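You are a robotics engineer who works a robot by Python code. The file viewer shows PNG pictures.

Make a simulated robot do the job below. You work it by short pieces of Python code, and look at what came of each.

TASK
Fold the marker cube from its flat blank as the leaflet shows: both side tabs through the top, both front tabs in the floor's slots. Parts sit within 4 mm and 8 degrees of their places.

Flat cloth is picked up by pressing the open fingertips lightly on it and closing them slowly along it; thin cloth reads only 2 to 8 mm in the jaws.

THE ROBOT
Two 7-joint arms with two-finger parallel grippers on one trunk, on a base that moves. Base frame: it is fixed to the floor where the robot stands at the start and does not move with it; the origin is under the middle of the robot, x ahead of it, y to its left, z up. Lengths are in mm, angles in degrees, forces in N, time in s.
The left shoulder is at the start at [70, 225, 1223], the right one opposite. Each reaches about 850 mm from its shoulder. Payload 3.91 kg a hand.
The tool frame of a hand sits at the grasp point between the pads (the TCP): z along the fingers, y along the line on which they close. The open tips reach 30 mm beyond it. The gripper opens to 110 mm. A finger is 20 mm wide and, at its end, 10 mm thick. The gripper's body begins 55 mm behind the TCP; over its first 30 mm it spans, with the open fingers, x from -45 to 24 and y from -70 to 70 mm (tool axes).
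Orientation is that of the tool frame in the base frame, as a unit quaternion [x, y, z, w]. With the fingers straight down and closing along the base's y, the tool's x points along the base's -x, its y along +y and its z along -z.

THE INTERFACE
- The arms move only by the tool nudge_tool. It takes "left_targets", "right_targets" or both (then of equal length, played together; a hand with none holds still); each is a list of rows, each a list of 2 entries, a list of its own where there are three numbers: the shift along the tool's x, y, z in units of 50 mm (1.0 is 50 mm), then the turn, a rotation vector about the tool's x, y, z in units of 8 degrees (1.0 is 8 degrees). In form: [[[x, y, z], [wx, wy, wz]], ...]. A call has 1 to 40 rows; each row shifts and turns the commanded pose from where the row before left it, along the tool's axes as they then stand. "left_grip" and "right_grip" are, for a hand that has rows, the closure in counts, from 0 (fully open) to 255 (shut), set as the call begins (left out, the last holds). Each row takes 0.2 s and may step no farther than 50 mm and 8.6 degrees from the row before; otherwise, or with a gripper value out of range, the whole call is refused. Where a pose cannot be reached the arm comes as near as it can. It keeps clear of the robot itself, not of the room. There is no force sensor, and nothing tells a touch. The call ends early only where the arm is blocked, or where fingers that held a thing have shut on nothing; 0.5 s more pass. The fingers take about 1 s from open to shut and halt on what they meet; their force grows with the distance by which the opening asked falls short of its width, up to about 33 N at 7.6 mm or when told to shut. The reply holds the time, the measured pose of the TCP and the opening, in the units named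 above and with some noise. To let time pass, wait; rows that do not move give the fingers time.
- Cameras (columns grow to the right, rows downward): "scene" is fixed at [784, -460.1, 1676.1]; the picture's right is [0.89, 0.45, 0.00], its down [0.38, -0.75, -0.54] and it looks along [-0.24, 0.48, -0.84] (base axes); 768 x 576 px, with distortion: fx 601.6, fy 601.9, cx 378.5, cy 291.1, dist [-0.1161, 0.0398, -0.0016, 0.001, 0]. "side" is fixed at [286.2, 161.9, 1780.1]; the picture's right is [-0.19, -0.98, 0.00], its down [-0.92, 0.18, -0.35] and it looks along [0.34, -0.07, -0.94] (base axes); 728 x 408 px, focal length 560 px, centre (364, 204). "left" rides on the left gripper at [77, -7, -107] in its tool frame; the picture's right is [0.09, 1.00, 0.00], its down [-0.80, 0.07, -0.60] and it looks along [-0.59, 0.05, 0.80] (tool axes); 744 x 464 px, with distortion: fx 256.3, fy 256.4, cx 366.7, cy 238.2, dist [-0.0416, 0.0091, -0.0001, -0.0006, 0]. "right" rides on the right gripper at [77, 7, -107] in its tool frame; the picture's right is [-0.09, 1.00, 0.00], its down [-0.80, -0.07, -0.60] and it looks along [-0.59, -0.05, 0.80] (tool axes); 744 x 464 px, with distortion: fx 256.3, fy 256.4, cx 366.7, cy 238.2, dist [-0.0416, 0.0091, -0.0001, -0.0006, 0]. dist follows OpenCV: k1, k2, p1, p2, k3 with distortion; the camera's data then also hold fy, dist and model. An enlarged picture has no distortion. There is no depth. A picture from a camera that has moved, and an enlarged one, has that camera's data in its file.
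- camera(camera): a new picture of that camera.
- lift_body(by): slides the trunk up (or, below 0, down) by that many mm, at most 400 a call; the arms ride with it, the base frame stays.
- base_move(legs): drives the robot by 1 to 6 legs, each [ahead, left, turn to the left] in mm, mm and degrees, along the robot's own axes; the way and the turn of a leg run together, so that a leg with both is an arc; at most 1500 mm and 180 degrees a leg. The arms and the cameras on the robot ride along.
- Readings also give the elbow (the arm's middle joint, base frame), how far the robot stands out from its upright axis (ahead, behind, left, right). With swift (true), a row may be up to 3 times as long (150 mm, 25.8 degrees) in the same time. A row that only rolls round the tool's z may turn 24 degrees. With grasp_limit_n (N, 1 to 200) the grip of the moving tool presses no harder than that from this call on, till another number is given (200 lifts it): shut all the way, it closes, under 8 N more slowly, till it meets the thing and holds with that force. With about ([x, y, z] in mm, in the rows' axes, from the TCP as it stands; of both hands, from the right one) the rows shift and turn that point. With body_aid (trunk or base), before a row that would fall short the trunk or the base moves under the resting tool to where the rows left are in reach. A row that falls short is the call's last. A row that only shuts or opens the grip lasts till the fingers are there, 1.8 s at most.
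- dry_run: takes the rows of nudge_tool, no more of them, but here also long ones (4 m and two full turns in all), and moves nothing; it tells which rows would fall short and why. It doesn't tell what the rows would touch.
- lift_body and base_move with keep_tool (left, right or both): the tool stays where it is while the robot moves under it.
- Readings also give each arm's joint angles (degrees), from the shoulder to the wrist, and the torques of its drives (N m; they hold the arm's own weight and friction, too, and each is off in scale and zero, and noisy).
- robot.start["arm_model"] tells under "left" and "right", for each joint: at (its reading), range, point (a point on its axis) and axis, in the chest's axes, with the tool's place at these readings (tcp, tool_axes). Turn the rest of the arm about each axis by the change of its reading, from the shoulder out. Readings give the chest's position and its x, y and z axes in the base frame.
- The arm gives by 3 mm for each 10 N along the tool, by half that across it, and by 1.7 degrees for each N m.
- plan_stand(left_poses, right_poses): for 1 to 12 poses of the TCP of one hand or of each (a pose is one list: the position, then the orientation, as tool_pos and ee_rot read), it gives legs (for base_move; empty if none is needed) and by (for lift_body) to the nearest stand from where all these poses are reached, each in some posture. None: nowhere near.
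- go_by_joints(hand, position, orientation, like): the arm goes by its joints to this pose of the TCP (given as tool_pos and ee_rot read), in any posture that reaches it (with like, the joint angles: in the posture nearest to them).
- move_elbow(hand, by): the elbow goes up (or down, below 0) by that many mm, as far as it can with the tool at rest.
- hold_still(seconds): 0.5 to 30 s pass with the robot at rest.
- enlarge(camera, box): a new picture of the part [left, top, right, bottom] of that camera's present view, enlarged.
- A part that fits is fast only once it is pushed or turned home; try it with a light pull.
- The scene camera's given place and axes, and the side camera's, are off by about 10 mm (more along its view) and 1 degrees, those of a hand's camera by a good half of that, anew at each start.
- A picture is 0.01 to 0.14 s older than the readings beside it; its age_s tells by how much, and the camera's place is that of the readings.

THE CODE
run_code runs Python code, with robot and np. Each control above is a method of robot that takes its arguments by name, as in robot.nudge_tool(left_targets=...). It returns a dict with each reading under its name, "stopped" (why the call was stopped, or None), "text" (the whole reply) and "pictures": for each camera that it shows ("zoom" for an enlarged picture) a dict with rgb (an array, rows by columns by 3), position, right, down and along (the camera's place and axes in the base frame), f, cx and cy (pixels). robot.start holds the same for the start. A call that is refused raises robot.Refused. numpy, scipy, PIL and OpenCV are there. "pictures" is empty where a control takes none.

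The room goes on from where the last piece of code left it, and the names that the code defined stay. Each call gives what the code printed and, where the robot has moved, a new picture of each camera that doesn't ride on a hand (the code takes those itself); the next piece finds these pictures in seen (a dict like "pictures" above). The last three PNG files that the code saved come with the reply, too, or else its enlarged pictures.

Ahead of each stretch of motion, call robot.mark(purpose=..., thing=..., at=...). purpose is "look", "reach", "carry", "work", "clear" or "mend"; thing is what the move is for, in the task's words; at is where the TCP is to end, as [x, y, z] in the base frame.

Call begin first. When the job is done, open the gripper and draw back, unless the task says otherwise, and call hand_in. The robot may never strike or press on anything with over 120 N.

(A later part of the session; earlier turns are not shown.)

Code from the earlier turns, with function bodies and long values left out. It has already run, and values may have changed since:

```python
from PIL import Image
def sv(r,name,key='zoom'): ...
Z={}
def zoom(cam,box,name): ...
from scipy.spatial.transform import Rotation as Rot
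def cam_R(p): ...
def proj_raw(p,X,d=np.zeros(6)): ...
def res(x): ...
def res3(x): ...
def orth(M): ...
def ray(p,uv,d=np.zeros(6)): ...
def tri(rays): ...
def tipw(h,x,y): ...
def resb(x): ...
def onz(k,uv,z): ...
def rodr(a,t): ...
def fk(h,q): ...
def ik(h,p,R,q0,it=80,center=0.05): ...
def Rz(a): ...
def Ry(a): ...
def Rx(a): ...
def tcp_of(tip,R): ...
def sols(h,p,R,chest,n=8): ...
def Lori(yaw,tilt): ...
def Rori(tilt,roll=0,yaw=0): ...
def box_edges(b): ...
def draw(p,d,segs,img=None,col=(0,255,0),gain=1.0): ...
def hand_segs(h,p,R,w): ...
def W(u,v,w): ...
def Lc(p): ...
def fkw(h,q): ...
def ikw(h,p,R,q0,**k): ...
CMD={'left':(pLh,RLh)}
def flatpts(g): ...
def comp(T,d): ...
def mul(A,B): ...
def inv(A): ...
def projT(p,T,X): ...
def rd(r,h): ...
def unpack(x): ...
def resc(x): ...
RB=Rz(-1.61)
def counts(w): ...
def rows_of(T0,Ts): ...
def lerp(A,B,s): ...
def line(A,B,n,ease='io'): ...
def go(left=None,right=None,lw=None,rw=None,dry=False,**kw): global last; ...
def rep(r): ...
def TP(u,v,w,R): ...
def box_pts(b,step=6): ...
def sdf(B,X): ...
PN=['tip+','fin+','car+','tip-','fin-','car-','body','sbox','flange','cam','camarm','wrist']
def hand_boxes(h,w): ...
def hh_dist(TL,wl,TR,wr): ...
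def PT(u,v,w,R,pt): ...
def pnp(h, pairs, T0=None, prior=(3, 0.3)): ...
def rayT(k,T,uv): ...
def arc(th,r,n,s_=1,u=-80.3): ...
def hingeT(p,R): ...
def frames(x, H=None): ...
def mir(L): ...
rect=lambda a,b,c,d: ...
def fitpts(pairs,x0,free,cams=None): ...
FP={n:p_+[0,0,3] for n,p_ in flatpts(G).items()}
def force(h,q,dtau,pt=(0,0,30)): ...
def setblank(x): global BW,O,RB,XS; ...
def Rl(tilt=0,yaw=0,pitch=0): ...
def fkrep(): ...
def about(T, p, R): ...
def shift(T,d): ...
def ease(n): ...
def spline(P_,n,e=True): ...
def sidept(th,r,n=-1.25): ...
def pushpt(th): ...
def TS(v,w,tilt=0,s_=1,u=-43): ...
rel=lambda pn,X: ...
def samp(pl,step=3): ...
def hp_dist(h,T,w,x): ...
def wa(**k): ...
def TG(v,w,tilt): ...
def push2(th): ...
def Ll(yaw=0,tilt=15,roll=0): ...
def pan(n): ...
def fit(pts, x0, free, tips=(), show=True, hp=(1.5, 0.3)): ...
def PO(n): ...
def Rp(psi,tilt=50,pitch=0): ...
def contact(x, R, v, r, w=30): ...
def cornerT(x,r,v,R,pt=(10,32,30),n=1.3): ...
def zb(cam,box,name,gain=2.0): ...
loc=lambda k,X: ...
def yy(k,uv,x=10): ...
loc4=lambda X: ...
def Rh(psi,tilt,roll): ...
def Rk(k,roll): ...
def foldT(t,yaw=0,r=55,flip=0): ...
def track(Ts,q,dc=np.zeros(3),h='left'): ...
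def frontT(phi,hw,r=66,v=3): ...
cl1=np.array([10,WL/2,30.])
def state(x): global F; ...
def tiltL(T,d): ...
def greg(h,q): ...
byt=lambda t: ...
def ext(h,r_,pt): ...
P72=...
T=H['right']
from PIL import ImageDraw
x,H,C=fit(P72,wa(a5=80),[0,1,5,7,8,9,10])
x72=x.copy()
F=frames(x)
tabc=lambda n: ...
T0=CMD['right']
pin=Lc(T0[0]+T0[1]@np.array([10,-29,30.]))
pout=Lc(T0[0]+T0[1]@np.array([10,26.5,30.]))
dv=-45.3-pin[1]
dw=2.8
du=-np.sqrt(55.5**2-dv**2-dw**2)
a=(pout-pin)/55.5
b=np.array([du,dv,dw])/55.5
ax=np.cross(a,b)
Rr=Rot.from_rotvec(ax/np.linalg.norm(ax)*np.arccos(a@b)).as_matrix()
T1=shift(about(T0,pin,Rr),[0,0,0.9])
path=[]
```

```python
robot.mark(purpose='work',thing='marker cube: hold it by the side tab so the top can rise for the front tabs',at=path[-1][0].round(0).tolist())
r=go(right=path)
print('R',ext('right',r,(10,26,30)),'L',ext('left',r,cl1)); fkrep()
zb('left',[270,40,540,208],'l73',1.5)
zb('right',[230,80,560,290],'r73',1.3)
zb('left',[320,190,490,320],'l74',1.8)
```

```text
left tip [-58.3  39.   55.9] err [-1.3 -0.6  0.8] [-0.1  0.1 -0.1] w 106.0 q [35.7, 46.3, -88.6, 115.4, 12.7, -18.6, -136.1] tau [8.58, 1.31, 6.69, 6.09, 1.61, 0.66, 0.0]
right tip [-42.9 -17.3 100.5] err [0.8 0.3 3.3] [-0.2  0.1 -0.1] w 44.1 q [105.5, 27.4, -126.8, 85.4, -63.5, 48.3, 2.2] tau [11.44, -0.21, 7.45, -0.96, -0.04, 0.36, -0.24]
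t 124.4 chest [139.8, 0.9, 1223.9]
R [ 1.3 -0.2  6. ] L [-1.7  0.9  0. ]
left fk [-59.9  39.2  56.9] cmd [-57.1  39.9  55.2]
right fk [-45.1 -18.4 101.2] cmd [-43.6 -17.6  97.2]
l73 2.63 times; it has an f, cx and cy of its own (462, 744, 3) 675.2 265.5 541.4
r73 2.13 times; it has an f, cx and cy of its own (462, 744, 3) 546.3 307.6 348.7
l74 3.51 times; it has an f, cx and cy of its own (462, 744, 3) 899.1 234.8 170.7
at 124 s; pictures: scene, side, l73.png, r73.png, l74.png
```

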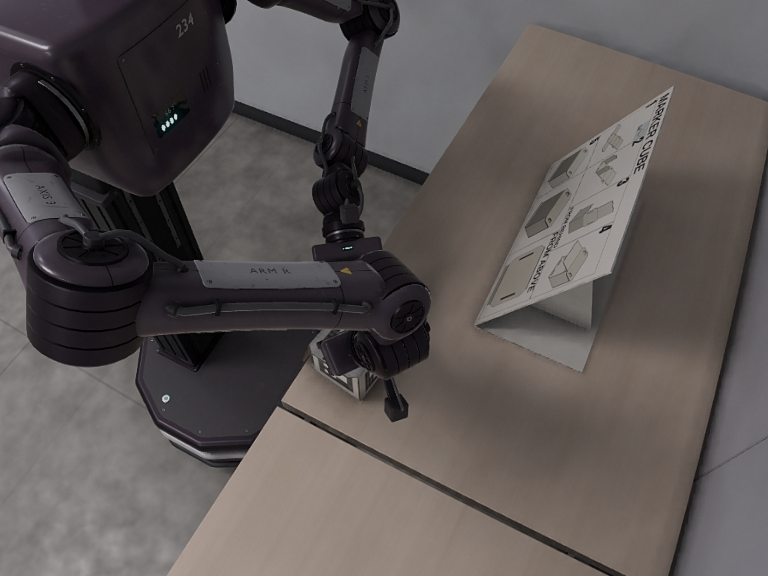

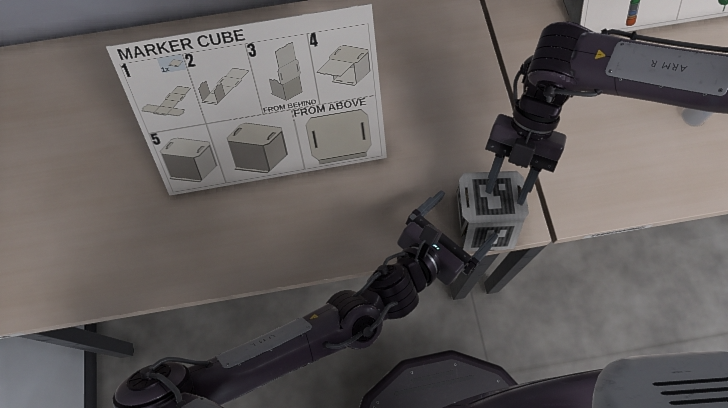

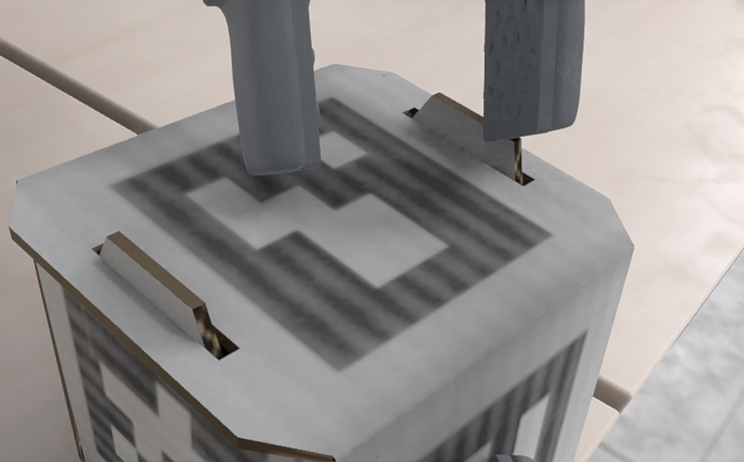

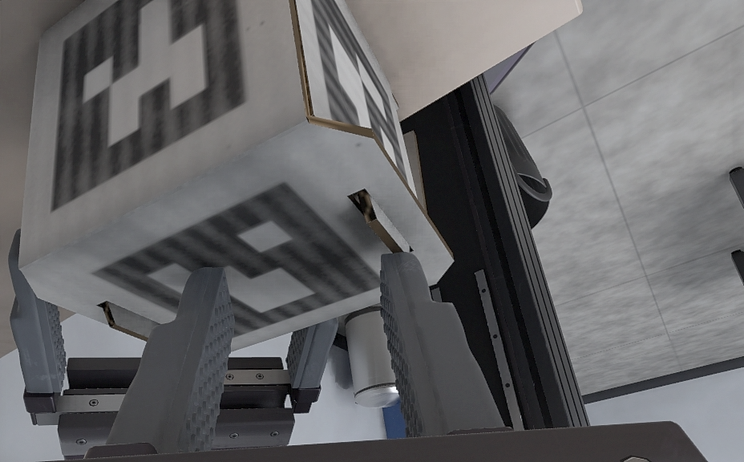

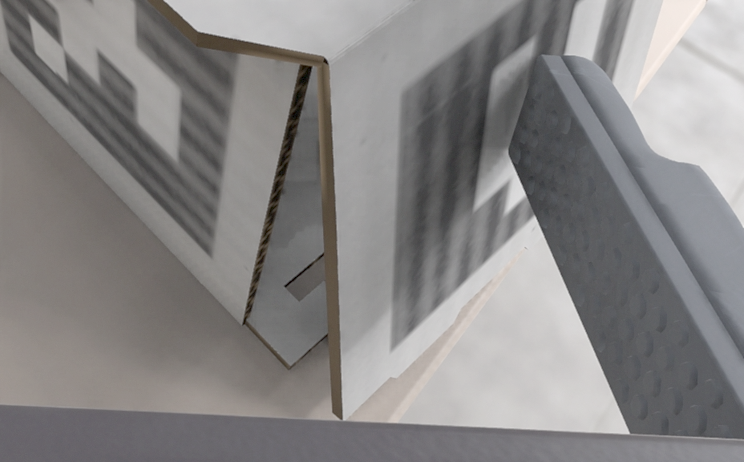

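```python
P73={'l73':{'T2b':(431,95),'S2bi-':(525,185),'S2bo-':(535,179),'S2ai-':(403,113),'T1b-':(107,238),'T1b':(119,232),'T1f-':(192,310),'T1f':(204,302),'S1bo-':(218,360),'S1bi-':(239,348),'S1ao-':(92,249),'W1b-':(237,438),'W1a-':(9,228)},
'l74':{'F1':(289,366),'G1ob':(284,286),'E1':(333,412),'E1-':(343,420),'W1b-':(198,35),'W1b':(197,47)},
'r73':{'T2b':(364,214),'T2b-':(374,209),'S2ai-':(347,196),'S2ao-':(365,189)}}
x,H,C=fit(P73,x72,[0,1,5,6,7,8,9,10]); state(x); x73=x.copy()
x,H,C=fit(P73,x72,[0,1,2,3,4,5,6,7,8,9,10]); state(x)
F=frames(x73); T=H['right']
for pt in [(10,-29,30),(10,-22,30),(10,22,30),(10,29,30)]: print(pt,loc(0,T[0]+T[1]@np.array(pt)).round(1))
zb('left',[420,50,520,120],'l75',1.5)
zb('side',[435,165,555,255],'d75',1.5)
zb('scene',[285,320,385,405],'s75',1.5)
```

```text
x [ 2.84  5.88  0.    0.    0.   -7.65 89.83 89.48 90.78 89.41 74.32]
sd [1.42 1.19 0.31 0.11 0.2  0.13 0.28 0.28]
res [-0.2  1.1 -0.2  0.3  2.5 -1.   0.3 -0.1 -0.2 -0.4  0.5  0.  -0.8 -1.
 -0.   0.3 -0.8  0.9  0.2  0.4 -1.1  1.6  1.  -0.2  0.1 -0.3 -0.  -0.2
 -0.9  0.1 -0.2 -1.   0.5  0.4  0.2 -2.2  0.1  0.8  0.7  4.4  0.7  5.3
 -0.7 -1.6 -0.8 -2.3]
left true tip [-57.22  39.63  55.99] true-cmd [-0.16 -0.28  0.82] [ 0.03 -0.12 -0.03]
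right true tip [-41.91 -17.95 101.7 ] true-cmd [ 1.69 -0.35  4.49] [-0.02  0.    0.01]
hinge45 [-88.81   0.    90.73] tab in [-111.59   30.6     3.44] tab out [-114.24   30.6     4.18]
L corners on front [array([226.3,   4.6,  -0.4]), array([207. ,  -0.6,  -0.2])] R on top [array([120.1,   1.7,  -2.5])]
x [ 2.09  6.3  -2.65  0.05  0.17 -7.68 89.84 89.47 90.79 89.38 74.35]
sd [1.66 1.37 2.09 0.31 0.33 0.31 0.11 0.2  0.12 0.27 0.27]
res [-0.2  1.2 -0.2  0.3  2.5 -1.   0.3 -0.  -0.2 -0.4  0.5  0.  -0.8 -1.
 -0.   0.3 -0.8  0.9  0.2  0.4 -1.1  1.7  1.  -0.2  0.2 -0.1 -0.  -0.2
 -0.9  0.1 -0.2 -1.   0.5  0.4  0.1 -2.3  0.1  0.7  0.7  4.   0.8  4.9
 -0.8 -1.9 -0.8 -2.7]
left true tip [-57.85  39.93  53.45] true-cmd [-0.79  0.02 -1.72] [ 0.08  0.02 -0.05]
right true tip [-42.63 -17.65  98.96] true-cmd [ 0.97 -0.04  1.76] [-0.01 -0.01  0.01]
hinge45 [-88.83   0.    90.75] tab in [-111.59   30.6     3.46] tab out [-114.24   30.6     4.19]
L corners on front [array([226.4,   4.6,  -0.4]), array([207.1,  -0.6,  -0.2])] R on top [array([120.3,   1.7,  -2.5])]
(10, -29, 30) [-28.    5.6  92.1]
(10, -22, 30) [-30.9  -0.7  92.5]
(10, 22, 30) [-49.6 -40.5  94.7]
(10, 29, 30) [-52.6 -46.8  95.1]
l75 6.16 times; it has an f, cx and cy of its own (462, 744, 3) 1579.2 -282.5 1197.3
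d75 4.53 times; it has an f, cx and cy of its own (408, 728, 3) 2540.9 -229.9 176.8
s75 6.71 times; it has an f, cx and cy of its own (576, 768, 3) 4035.1 678.4 -194.0
at 124 s; pictures: l75.png, d75.png, s75.png
```

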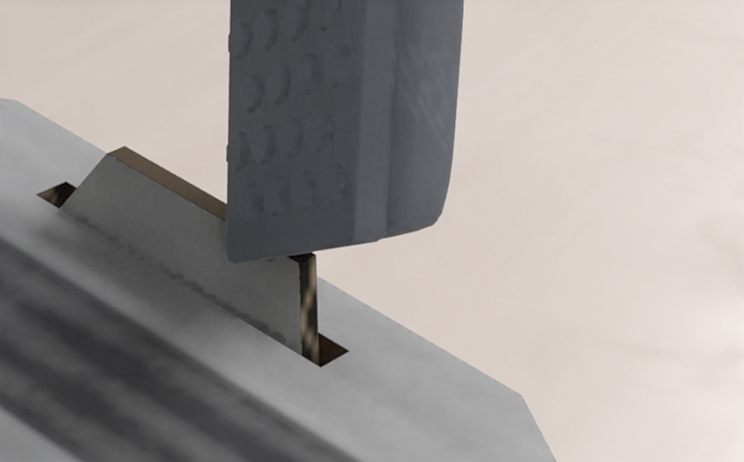

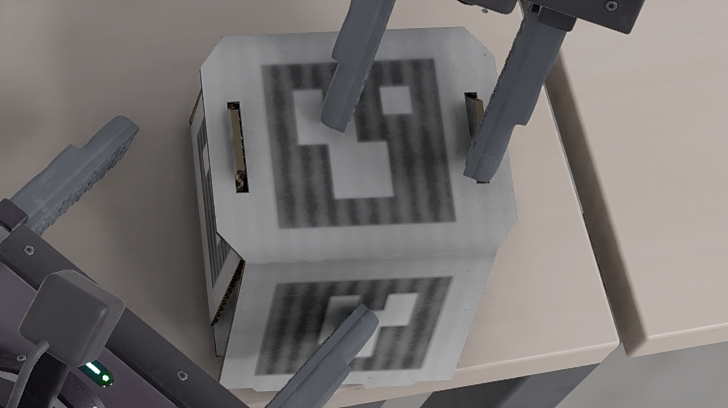

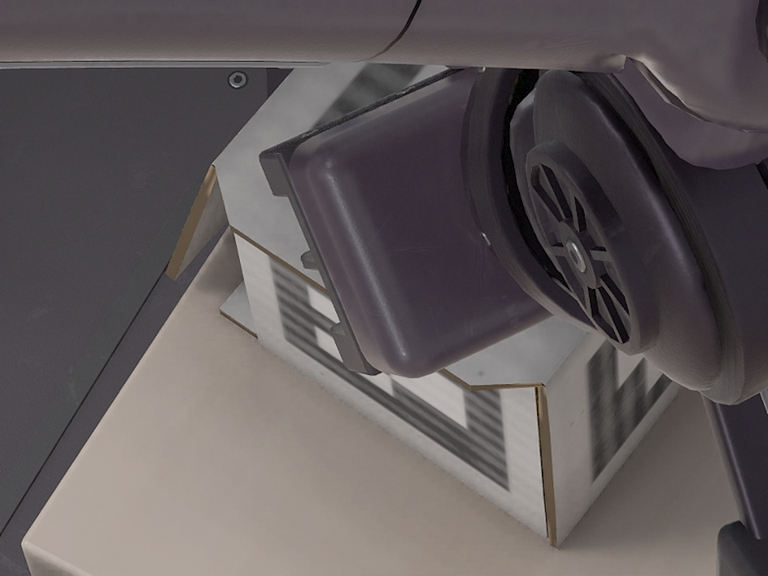

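```python
x=x73.copy(); 
def cpt(x,p=(207,-0.6,0)): 
    F=frames(x); return Lc(F[5][0]+F[5][1]@np.array(p,float))
xt=x.copy(); xt[9]=86.4; xt[10]=79+180-xt[8]-xt[9]
d=cpt(xt)-cpt(x); print(d); state(xt)
TL=shift(CMD['left'],d+[0,0,0.4])
robot.mark(purpose='work',thing='front of the marker cube: lift its tabs over the floor lip',at=TL[0].round(0).tolist())
A=CMD['left']
path=[shift(A,(d+[0,0,0.4])*np.array([s*s,s*s,s])) for s in ease(5)]
r=go(left=path)
print('R',ext('right',r,(10,26,30)),'L',ext('left',r,cl1)); fkrep()
zb('left',[270,40,540,208],'l76',1.5)
zb('scene',[285,320,385,405],'s76',1.5)
zb('left',[320,190,490,320],'l77',1.8)
```

```text
[ 2.13991602 -0.04822092  4.06990261]
hinge45 [-88.7   -0.    95.41] tab in [-104.57   30.6     6.61] tab out [-107.27   30.6     7.13]
L corners on front [array([233.2,   4.9,  -3.4]), array([214. ,  -0.3,  -1.7])] R on top [array([120.9,   2. ,   1.8])]
left tip [-56.4  39.4  58.6] err [-1.4 -0.2 -1. ] [ 0.1  0.1 -0.4] w 106.0 q [36.2, 46.4, -88.3, 115.7, 11.9, -19.0, -135.6] tau [10.51, 1.88, 8.04, 6.45, 1.99, 0.61, 0.08]
right tip [-42.6 -17.4 100.2] err [1.1 0.2 3. ] [-0.3  0.2 -0.2] w 43.9 q [105.5, 27.1, -126.9, 85.1, -63.6, 48.5, 2.1] tau [11.0, -0.86, 7.41, -1.83, 0.11, 0.19, -0.25]
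t 125.5 chest [139.4, 0.9, 1223.8]
R [ 0.6 -0.7  7.1] L [-2.3 -0.7 -1.7]
left fk [-58.   39.3  60.1] cmd [-54.9  39.9  59.6]
right fk [-44.5 -18.  101.3] cmd [-43.6 -17.6  97.2]
l76 2.63 times; it has an f, cx and cy of its own (462, 744, 3) 675.2 265.5 541.4
s76 6.71 times; it has an f, cx and cy of its own (576, 768, 3) 4035.1 678.4 -194.0
l77 3.51 times; it has an f, cx and cy of its own (462, 744, 3) 899.1 234.8 170.7
at 126 s; pictures: scene, side, l76.png, s76.png, l77.png
```

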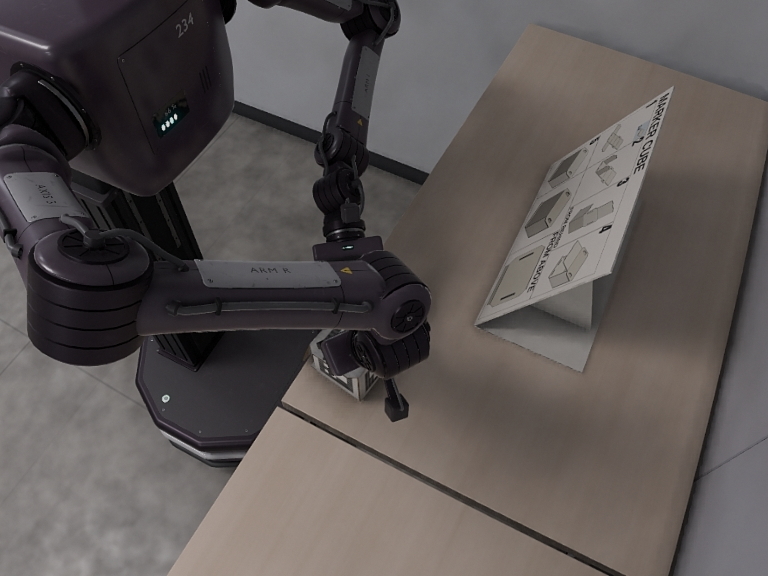

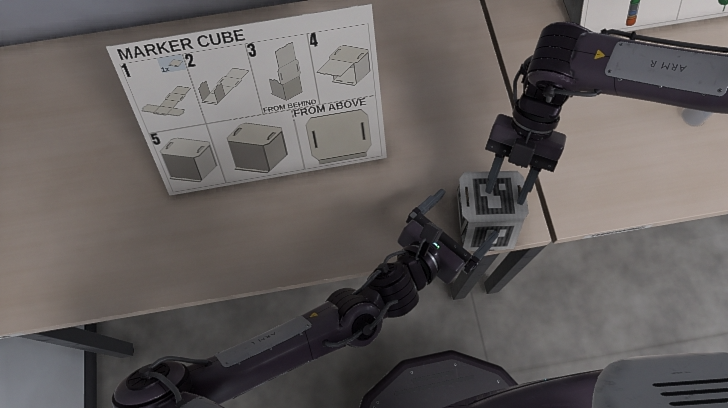

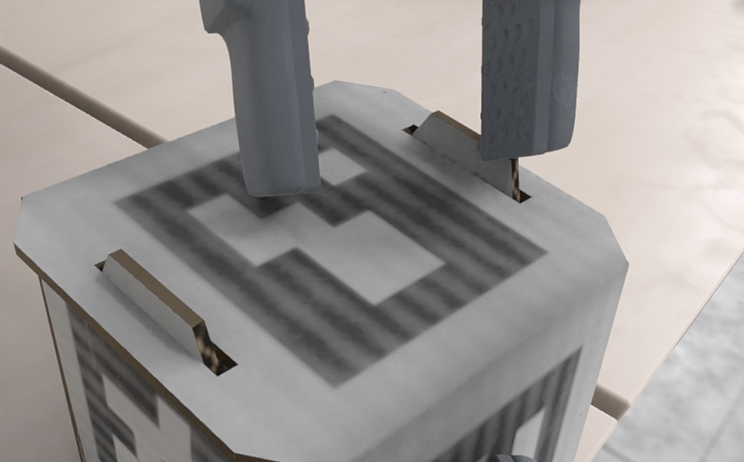

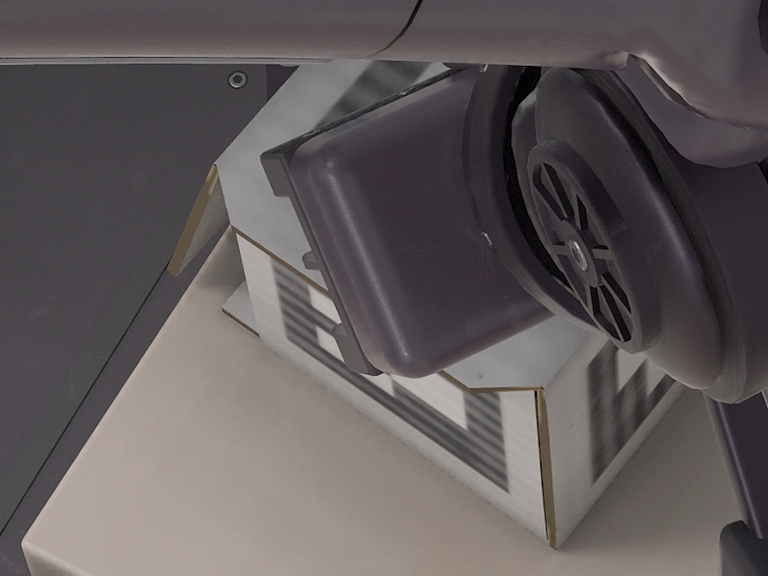

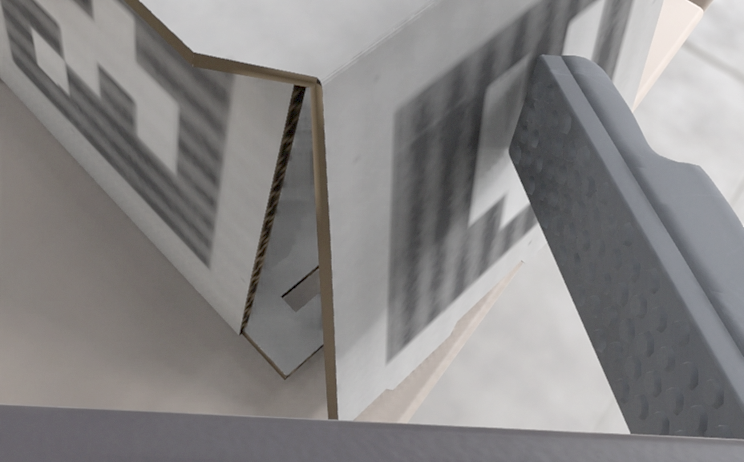

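```python
P76={'l76':{'T2b':(429,113),'T2b-':(436,110),'S2bi-':(521,204),'S2bo-':(532,197),'S2ai-':(402,131),'T1b-':(108,255),'T1b':(121,249),'T1f-':(192,327),'T1f':(204,319),'S1bo-':(217,376),'S1bi-':(238,364),'S1ao-':(94,266),'W1b-':(235,453),'W1a-':(13,244)},
'l77':{'F1':(286,376),'G1ob':(280,296),'W1b-':(194,54),'W1b':(193,66)},
's76':{'F2':(222,305),'E2':(176,277),'E2-':(167,272),'W2b-':(231,226),'W2a-':(470,388)}}
P73['s75']={'F2':(220,309),'E2':(174,280),'E2-':(165,275),'W2b-':(230,226),'W2a-':(471,384)}
x,H,C=fit(P76,x73,[0,1,3,4,5,6,7,8,9,10]); state(x); x76=x.copy()
Lnow=CMD['left']; CMD['left']=A
P73b={k:v for k,v in P73.items() if k!='r73'}
x,H,C=fit(P73b,x73,[0,1,3,4,5,6,7,8,9,10]); state(x)
CMD['left']=Lnow
zb('left',[335,80,415,130],'l78',1.3)
zb('right',[290,175,440,270],'r78',1.3)
zb('left',[420,55,520,125],'l79',1.5)
```

```text
x [ 1.21  6.72  0.    0.35  0.4  -7.97 89.68 89.58 90.59 90.03 73.43]
sd [0.37 0.4  0.21 0.2  0.21 0.13 0.27 0.14 0.29 0.38]
res [ 0.2  1.2  0.6  1.  -1.4 -0.3  0.2 -0.5 -0.5 -0.8  0.7 -0.5  0.2 -0.
 -1.3 -1.3 -0.7  0.1 -1.1  0.8 -0.5  0.5 -0.5  0.1  0.3  0.2  0.7 -1.3
 -0.1 -0.2  0.8  0.5  0.6 -0.8  0.5  1.4 -0.3  3.2  0.2  0.3  0.3 -2.
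 -0.1 -0.7  0.1  0.4]
left true tip [-57.81  39.63  59.4 ] true-cmd [-2.89 -0.23 -0.24] [0.12 0.14 0.05]
right true tip [-43.6  -17.61  97.2 ] true-cmd [-0. -0. -0.] [0. 0. 0.]
hinge45 [-88.51  -0.    90.07] tab in [-111.99   30.6     2.97] tab out [-114.63   30.6     3.72]
L corners on front [array([222.6,   3.9,  -0.6]), array([203.3,  -1.2,  -0.6])] R on top [array([121.1,   2. ,   1.7])]
x [ 0.54  6.62  0.    0.05  0.24 -7.33 89.66 89.55 90.52 90.02 73.73]
sd [0.32 0.42 0.24 0.18 0.24 0.13 0.32 0.15 0.32 0.33]
res [ 0.3  1.  -1.4  1.   1.2 -0.3 -0.3 -0.4 -0.3 -0.4  0.4 -0.  -0.6 -0.7
  0.2  0.5 -0.8  0.9  0.1  0.4 -1.1  0.7  1.  -0.1  0.  -1.7  0.7 -0.3
 -0.3 -0.1  0.  -0.6  0.7  0.7  0.1 -2.1 -0.1  0.8 -0.9  1.1  0.6  0.6
  0.7 -1.6 -0.3 -1.5  0.   0.7]
left true tip [-59.44  40.1   55.97] true-cmd [-2.38  0.19  0.81] [0.01 0.18 0.24]
right true tip [-43.6  -17.61  97.2 ] true-cmd [-0. -0. -0.] [0. 0. 0.]
hinge45 [-88.41   0.    90.19] tab in [-111.55   30.6     2.99] tab out [-114.2    30.6     3.74]
L corners on front [array([225.9,   4.7,  -0.6]), array([206.6,  -0.4,  -0.5])] R on top [array([120.2,   1.5,   1.7])]
l78 8.91 times; it has an f, cx and cy of its own (462, 744, 3) 2284.0 296.0 1432.6
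r78 4.84 times; it has an f, cx and cy of its own (462, 744, 3) 1239.8 379.9 307.4
l79 6.18 times; it has an f, cx and cy of its own (462, 744, 3) 1582.9 -283.7 1167.3
at 126 s; pictures: l78.png, r78.png, l79.png
```

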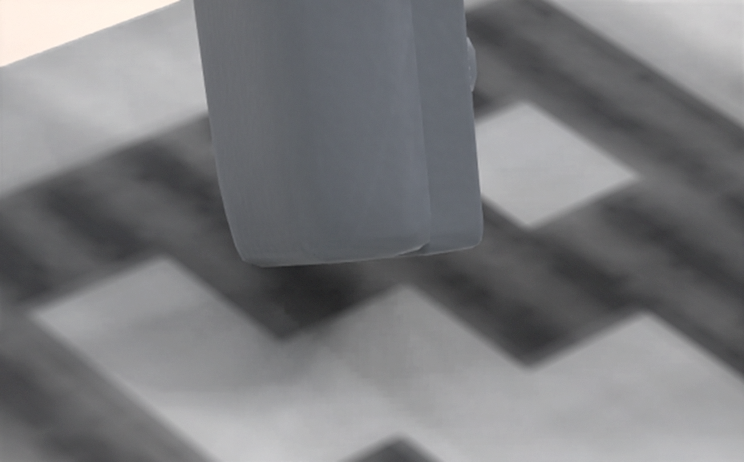

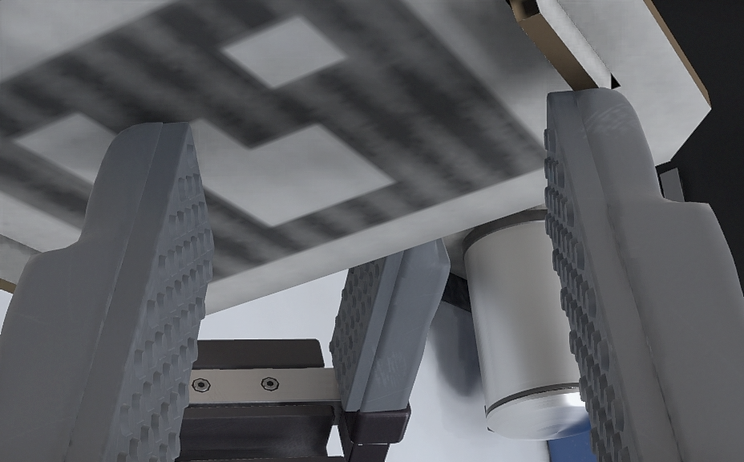

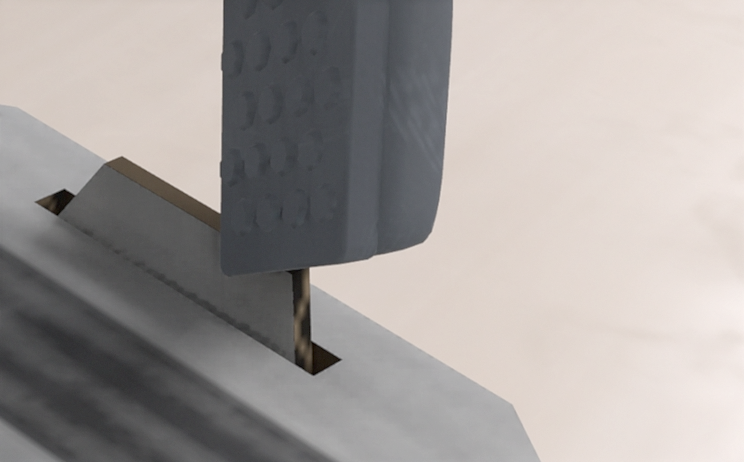

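```python
x,H,C=fit(P76,x73,[0,1,5,6,7,8,9,10]); state(x); x76=x.copy()
RL=CMD['left'][1]
def LF(x,phi,r,v=-1.2,off=(-1.9,0,0.3),R=None):
    xt=x.copy(); xt[10]=phi+180-xt[8]-xt[9]
    return PT(*(cpt(xt,(180+r,v,-0.6))-np.array(off)),RL if R is None else R,cl1)
A=CMD['left']; print(Lc(A[0]+A[1]@cl1).round(1))
way=[A,LF(x76,69,32),LF(x76,70,46),LF(x76,75,58),LF(x76,82,62)]
for T in way: print(Lc(T[0]+T[1]@cl1).round(1),hp_dist('left',T,106,x76)['tab'])
```

```text
x [ 1.87  6.08  0.    0.    0.   -8.18 89.63 89.73 90.49 90.16 72.99]
sd [0.27 0.19 0.17 0.13 0.28 0.14 0.3  0.31]
res [ 0.2  1.3  0.6  1.1 -1.4 -0.4  0.3 -0.6 -0.3 -1.3  0.8 -0.3  0.4  0.1
 -1.1 -0.8 -0.5  0.5 -1.1  0.8 -0.6  0.5 -0.5 -0.3  0.2  0.3  0.6 -1.9
 -0.1 -0.4  0.8  0.3  0.5 -0.7  0.3  1.4  0.7  5.7 -0.2  1.5  0.  -0.8
  0.2 -1.1 -0.4 -0.2]
left true tip [-57.31  39.51  59.02] true-cmd [-2.39 -0.36 -0.62] [-0.2  -0.17 -0.14]
right true tip [-43.6  -17.61  97.2 ] true-cmd [-0. -0. -0.] [0. 0. 0.]
hinge45 [-88.36   0.    90.01] tab in [-112.45   30.6     3.08] tab out [-115.09   30.6     3.85]
L corners on front [array([222.6,   3.9,  -0.4]), array([203.2,  -1.2,  -0.5])] R on top [array([121.3,   2. ,   1.7])]
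[-89.9  -0.1  68.9]
[-89.9  -0.1  68.9] 49.9
[-95.5  -0.2  60.6] 41.6
[-99.7  -0.1  47.3] 28.2
[-99.1  -0.1  34.3] 15.3
[-92.7  -0.3  28.6] 9.6
at 126 s; pictures: none, as the robot has not moved
```

```python
pts=spline([T[0] for T in way],9)
path=[(p,RL) for p in pts]
robot.mark(purpose='work',thing='front of the marker cube: fold it down to the floor lip',at=path[-1][0].round(0).tolist())
r=go(left=path)
print('R',ext('right',r,(10,26,30)),'L',ext('left',r,cl1)); fkrep()
zb('left',[270,10,570,196],'l80',1.5)
zb('scene',[285,320,385,405],'s80',1.5)
zb('left',[320,190,520,320],'l81',1.8)
```

```text
left tip [-58.   40.4  20. ] err [-0.1  0.8  0.7] [-0.1  0.1 -0.1] w 105.9 q [33.2, 43.8, -89.9, 109.3, 15.4, -14.5, -137.9] tau [8.56, 1.69, 6.4, 5.57, 1.49, 0.33, -0.13]
right tip [-42.7 -17.  100.2] err [1.1 0.6 3. ] [-0.3  0.2 -0.2] w 44.1 q [105.4, 27.1, -126.8, 85.1, -63.6, 48.5, 2.1] tau [10.97, -0.05, 6.99, -1.59, -0.06, -0.05, -0.16]
t 127.8 chest [139.5, 0.8, 1223.8]
R [0.4 0.5 7.4] L [-2.3  0.6  1.5]
left fk [-60.4  39.8  20. ] cmd [-57.8  39.7  19.4]
right fk [-45.  -17.4 101.1] cmd [-43.6 -17.6  97.2]
l80 2.35 times; it has an f, cx and cy of its own (462, 744, 3) 603.4 238.7 561.3
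s80 6.71 times; it has an f, cx and cy of its own (576, 768, 3) 4035.1 678.4 -194.0
l81 3.49 times; it has an f, cx and cy of its own (462, 744, 3) 895.0 180.9 170.8
at 128 s; pictures: scene, side, l80.png, s80.png, l81.png
```

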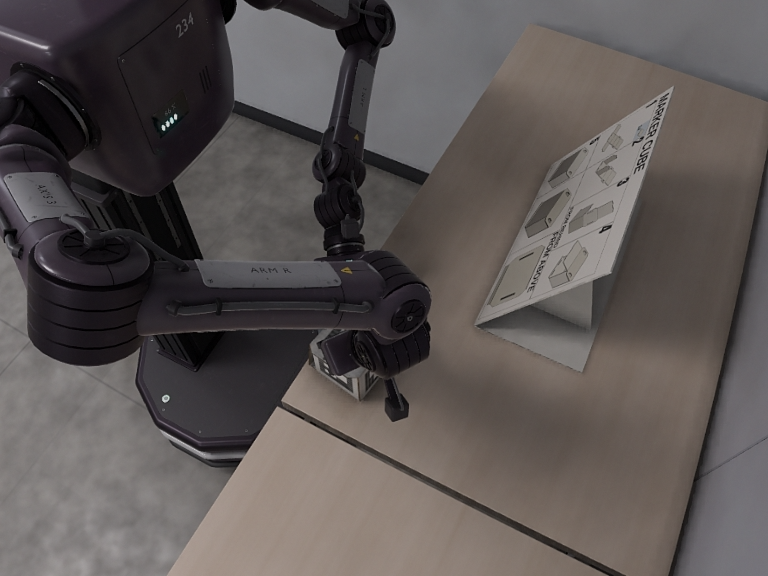

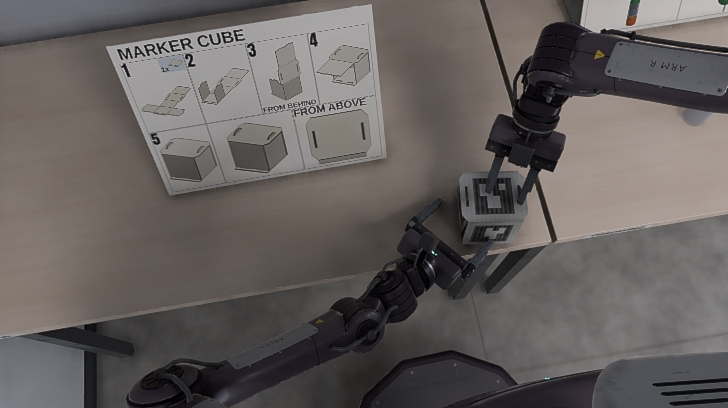

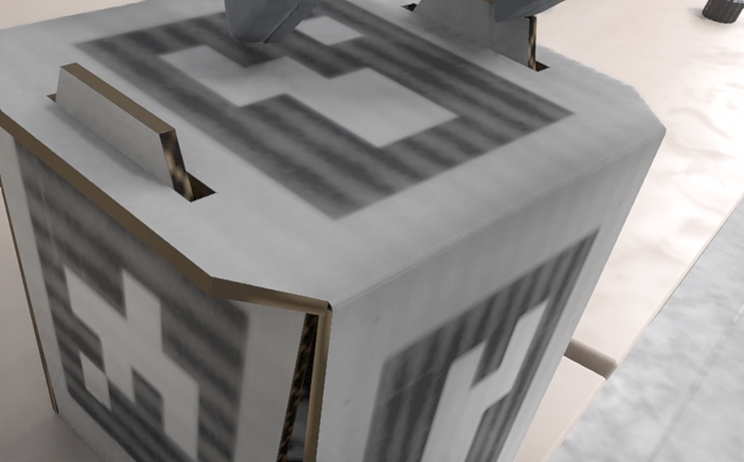

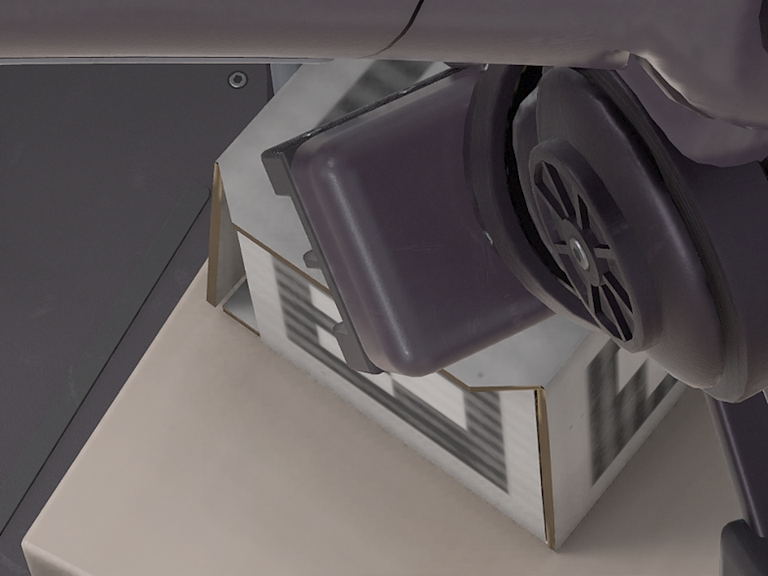

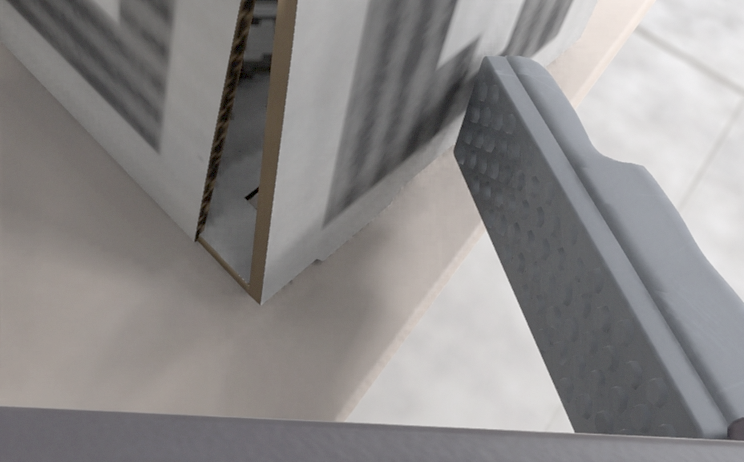

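```python
zb('left',[360,240,440,290],'l82',1.8)
zb('scene',[300,350,330,375],'s82',1.5)
zb('left',[380,110,430,150],'l83',1.8)
```

```text
l82 9.19 times; it has an f, cx and cy of its own (462, 744, 3) 2355.2 63.9 -16.9
s82 14.61 times; it has an f, cx and cy of its own (576, 768, 3) 8787.6 1315.1 -759.1
l83 11.21 times; it has an f, cx and cy of its own (462, 744, 3) 2871.9 -62.6 1454.5
at 128 s; pictures: l82.png, s82.png, l83.png
```

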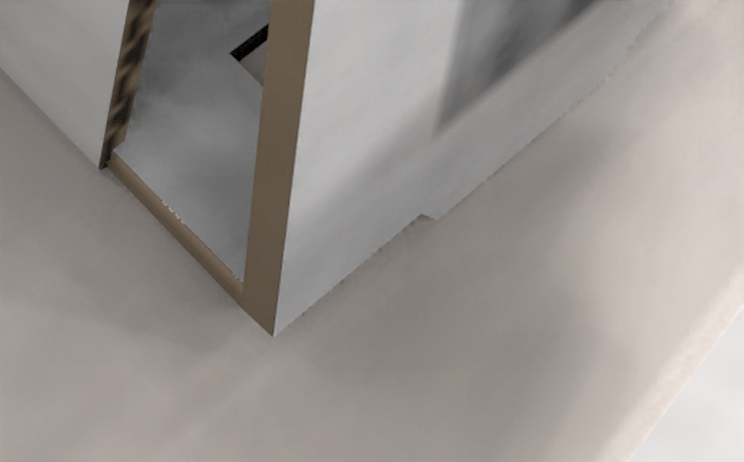

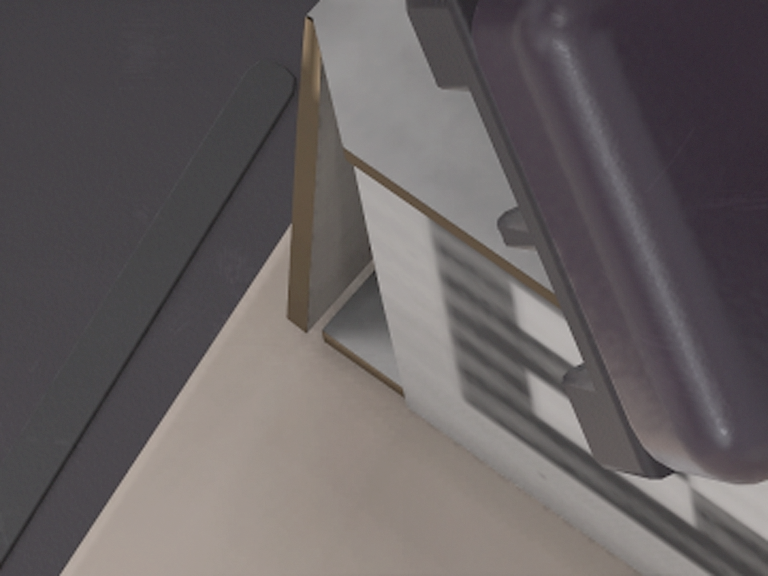

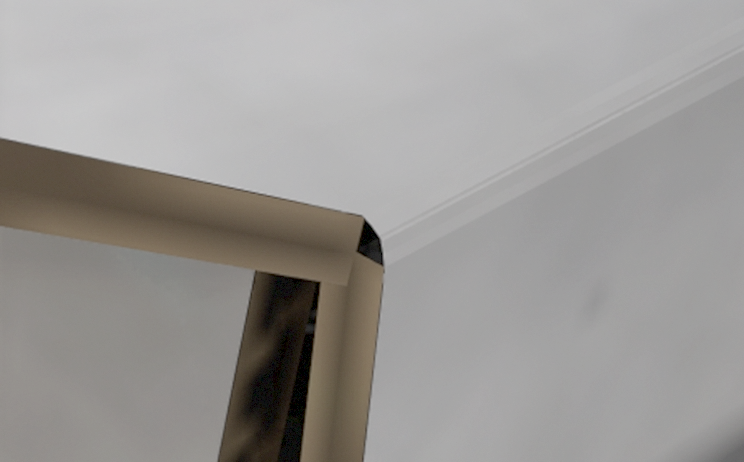

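```python
P80={'l80':{'T1b-':(60,66),'T1b':(74,63),'T1f-':(159,134),'T1f':(174,128),'S1bo-':(190,202),'S1bi-':(216,193),'S1ao-':(46,96),'W1b-':(211,277),'W1b':(211,294)},
'l82':{'E1-':(274,337),'G1ob':(229,53),'C1':(113,150),'K1o0-':(420,214),'K1o-':(438,220)},
'l83':{'H451-':(362,216),'H451':(349,286)},
's82':{'F2':(323,331),'E2':(307,331),'E2-':(287,318),'W2b-':(343,148)},'s80':{'W2a-':(470,386)}}
x,H,C=fit(P80,x76+np.r_[np.zeros(10),8],[0,1,5,6,8,9,10]); state(x); x80=x.copy()
x,H,C=fit(P80,x80,[0,1,2,3,4,5,6,8,9,10]); state(x)
```

```text
x [ 1.26  6.71  0.    0.    0.   -8.35 89.38 89.73 90.16 90.65 80.77]
sd [0.2  0.15 0.16 0.11 0.09 0.16 0.16]
res [  0.2   1.1   1.9   0.2  -0.9   0.1   0.1   0.9  -1.   -0.   -0.4  -1.
  -1.1  -2.    1.2  -0.4  -0.1   1.9   3.3  -2.1   0.8  -1.   -1.2  -0.2
  -3.6   4.4   0.4   1.    4.3 -14.6  -5.1   4.3  -2.1   0.3   0.9   1.3
   1.5  -0.7  -0.3  -0.1  -0.5  -0.6]
left true tip [-60.2   40.11  20.23] true-cmd [-2.45  0.42  0.88] [-0.3   0.19 -0.01]
right true tip [-43.6  -17.61  97.2 ] true-cmd [-0. -0. -0.] [0. 0. 0.]
hinge45 [-87.85   0.    89.76] tab in [-99.68  30.6    0.33] tab out [-102.4    30.6     0.73]
L corners on front [array([260.1,   3.6,  -3.4]), array([240.9,  -1.4,  -0.7])] R on top [array([121.1,   1.5,   1.7])]
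x [ 1.21  6.68 -0.12  0.02  0.31 -8.3  89.54 89.73 90.43 90.3  81.15]
sd [0.45 0.51 1.27 0.11 0.17 0.18 0.14 0.16 0.24 0.24]
res [  0.4   1.2   2.1   0.3  -1.2  -0.6  -0.3   0.3  -1.    0.3  -0.3  -0.8
  -0.8  -0.7   1.1  -0.3  -0.    2.1   2.8  -2.6   0.8  -0.7  -1.5   0.
  -3.6   3.9   0.4   0.5   6.  -15.6  -3.2   3.8  -2.6   0.1   0.5   1.
   1.   -1.   -0.1  -0.1  -0.1   0.2]
left true tip [-60.2   40.03  20.25] true-cmd [-2.44  0.34  0.89] [-0.23  0.32  0.12]
right true tip [-43.6  -17.61  97.2 ] true-cmd [-0. -0. -0.] [0. 0. 0.]
hinge45 [-88.26   0.    89.9 ] tab in [-99.64  30.6    0.41] tab out [-102.37   30.6     0.79]
L corners on front [array([260.3,   3.5,  -3.3]), array([241.1,  -1.5,  -0.5])] R on top [array([121.1,   1.6,   1.5])]
at 128 s; pictures: none, as the robot has not moved
```

```python
A=CMD['left']; path=[shift(A,np.array([2.8,0,2.5])*s) for s in ease(5)]
robot.mark(purpose='work',thing='front of the marker cube: push its tabs over the floor lip',at=path[-1][0].round(0).tolist())
r=go(left=path)
print('R',ext('right',r,(10,26,30)),'L',ext('left',r,cl1)); fkrep()
zb('left',[270,10,570,196],'l84',1.5)
zb('scene',[285,320,385,405],'s84',1.5)
zb('right',[290,175,440,270],'r84',1.3)
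zb('scene',[300,350,330,375],'s85',1.5)
zb('left',[360,240,440,290],'l85',1.8)
```

```text
left tip [-58.6  38.8  19.9] err [-3.5 -0.2 -1.8] [ 0.1  0.2 -0.5] w 106.0 q [33.6, 43.8, -89.7, 109.5, 14.6, -14.8, -137.7] tau [10.5, 1.45, 7.9, 6.67, 1.97, 0.66, 0.08]
right tip [-42.6 -17.5 100.2] err [1.1 0.2 3. ] [-0.5  0.2 -0.1] w 43.9 q [105.5, 27.1, -126.9, 85.1, -63.6, 48.5, 2.1] tau [11.19, -0.83, 6.97, -1.21, 0.14, 0.14, -0.24]
t 129.0 chest [139.5, 0.9, 1223.8]
R [ 0.9 -0.6  7.7] L [-2.7 -0.1 -1.5]
left fk [-59.4  38.9  21.9] cmd [-55.   39.7  21.9]
right fk [-44.5 -18.  101.3] cmd [-43.6 -17.6  97.2]
l84 2.35 times; it has an f, cx and cy of its own (462, 744, 3) 603.4 238.7 561.3
s84 6.71 times; it has an f, cx and cy of its own (576, 768, 3) 4035.1 678.4 -194.0
r84 4.84 times; it has an f, cx and cy of its own (462, 744, 3) 1239.8 379.9 307.4
s85 14.61 times; it has an f, cx and cy of its own (576, 768, 3) 8787.6 1315.1 -759.1
l85 9.19 times; it has an f, cx and cy of its own (462, 744, 3) 2355.2 63.9 -16.9
at 129 s; pictures: scene, side, r84.png, s85.png, l85.png
```

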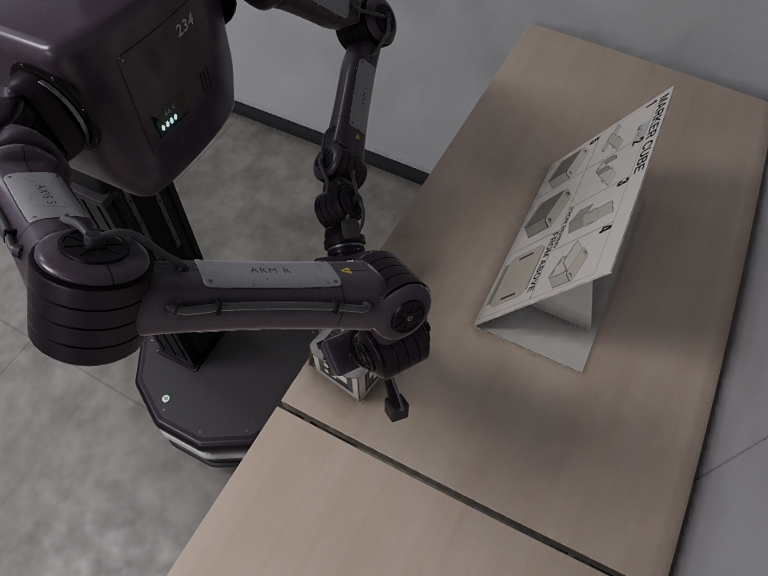

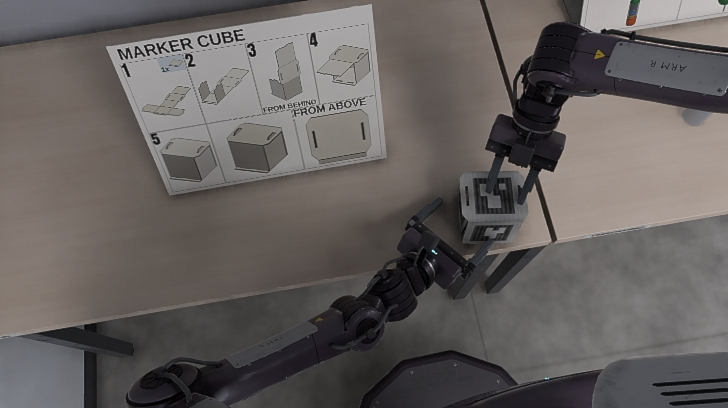

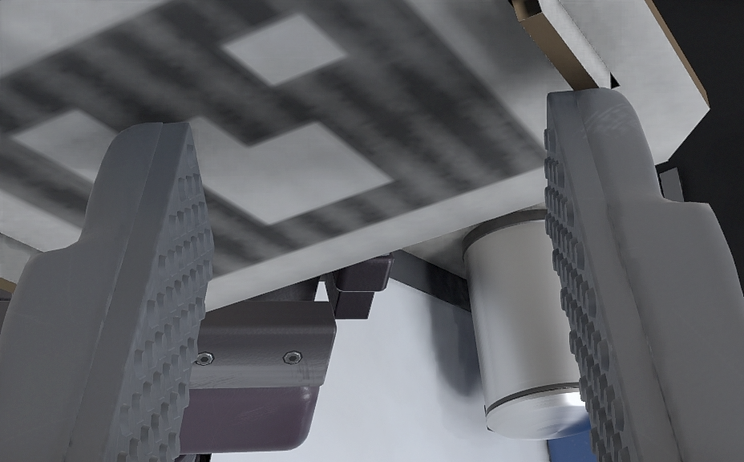

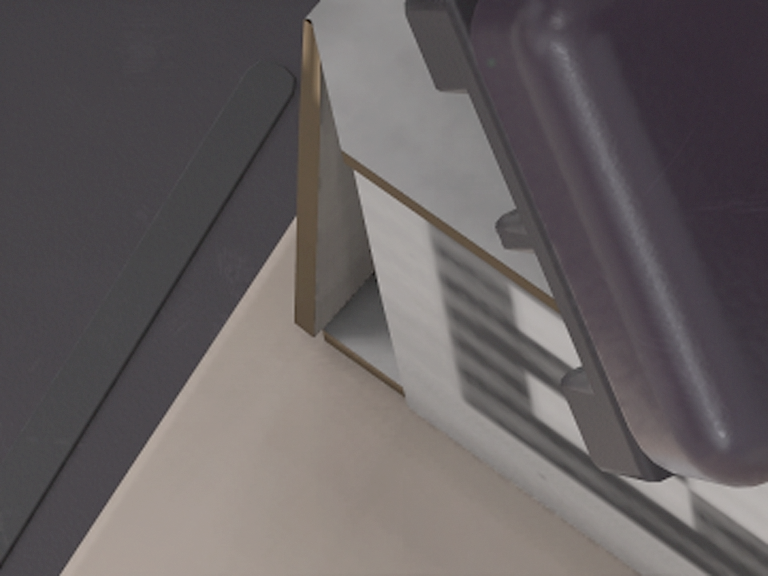

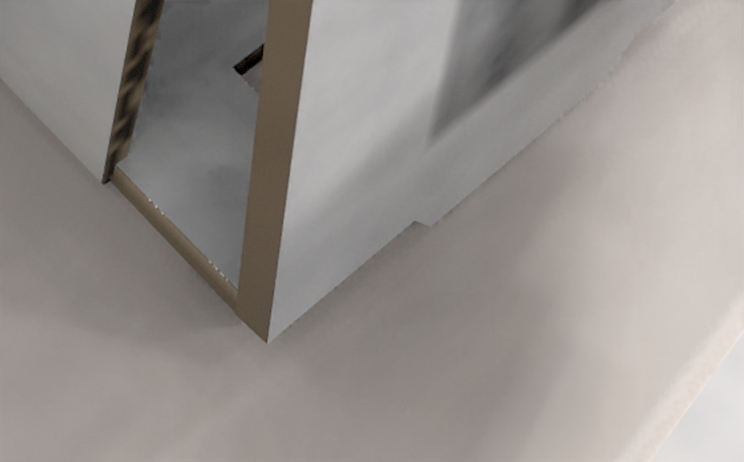

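```python
A=CMD['left']; path=[shift(A,np.array([2.5,0,2.5])*s) for s in ease(5)]
robot.mark(purpose='work',thing='front of the marker cube: push its tabs over the floor lip',at=path[-1][0].round(0).tolist())
r=go(left=path)
print('R',ext('right',r,(10,26,30)),'L',ext('left',r,cl1)); fkrep()
zb('left',[270,10,570,196],'l86',1.5)
zb('scene',[285,320,385,405],'s86',1.5)
zb('right',[290,175,440,270],'r86',1.3)
zb('scene',[300,350,330,375],'s87',1.5)
zb('left',[360,240,440,290],'l87',1.8)
```

```text
left tip [-55.2  38.9  22.9] err [-2.6 -0.3 -1.3] [ 0.2  0.2 -0.5] w 105.9 q [34.0, 43.8, -89.5, 109.5, 14.1, -15.0, -137.4] tau [10.76, 0.39, 8.14, 6.95, 2.08, 0.75, 0.08]
right tip [-41.7 -18.8 100.2] err [ 1.7 -1.2  3.1] [-0.5 -0.  -0. ] w 43.9 q [105.5, 27.1, -126.9, 85.1, -63.6, 48.5, 2.0] tau [11.02, -0.74, 7.8, -1.43, 0.19, 0.28, -0.2]
t 130.2 chest [139.6, 1.0, 1223.8]
R [ 0.9 -1.3  6.9] L [-4.   2.3 -1.2]
left fk [-56.6  39.3  23.5] cmd [-52.5  39.7  24.4]
right fk [-44.5 -18.  101.3] cmd [-43.6 -17.6  97.2]
l86 2.35 times; it has an f, cx and cy of its own (462, 744, 3) 603.4 238.7 561.3
s86 6.71 times; it has an f, cx and cy of its own (576, 768, 3) 4035.1 678.4 -194.0
r86 4.84 times; it has an f, cx and cy of its own (462, 744, 3) 1239.8 379.9 307.4
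s87 14.61 times; it has an f, cx and cy of its own (576, 768, 3) 8787.6 1315.1 -759.1
l87 9.19 times; it has an f, cx and cy of its own (462, 744, 3) 2355.2 63.9 -16.9
at 130 s; pictures: scene, side, r86.png, s87.png, l87.png
```

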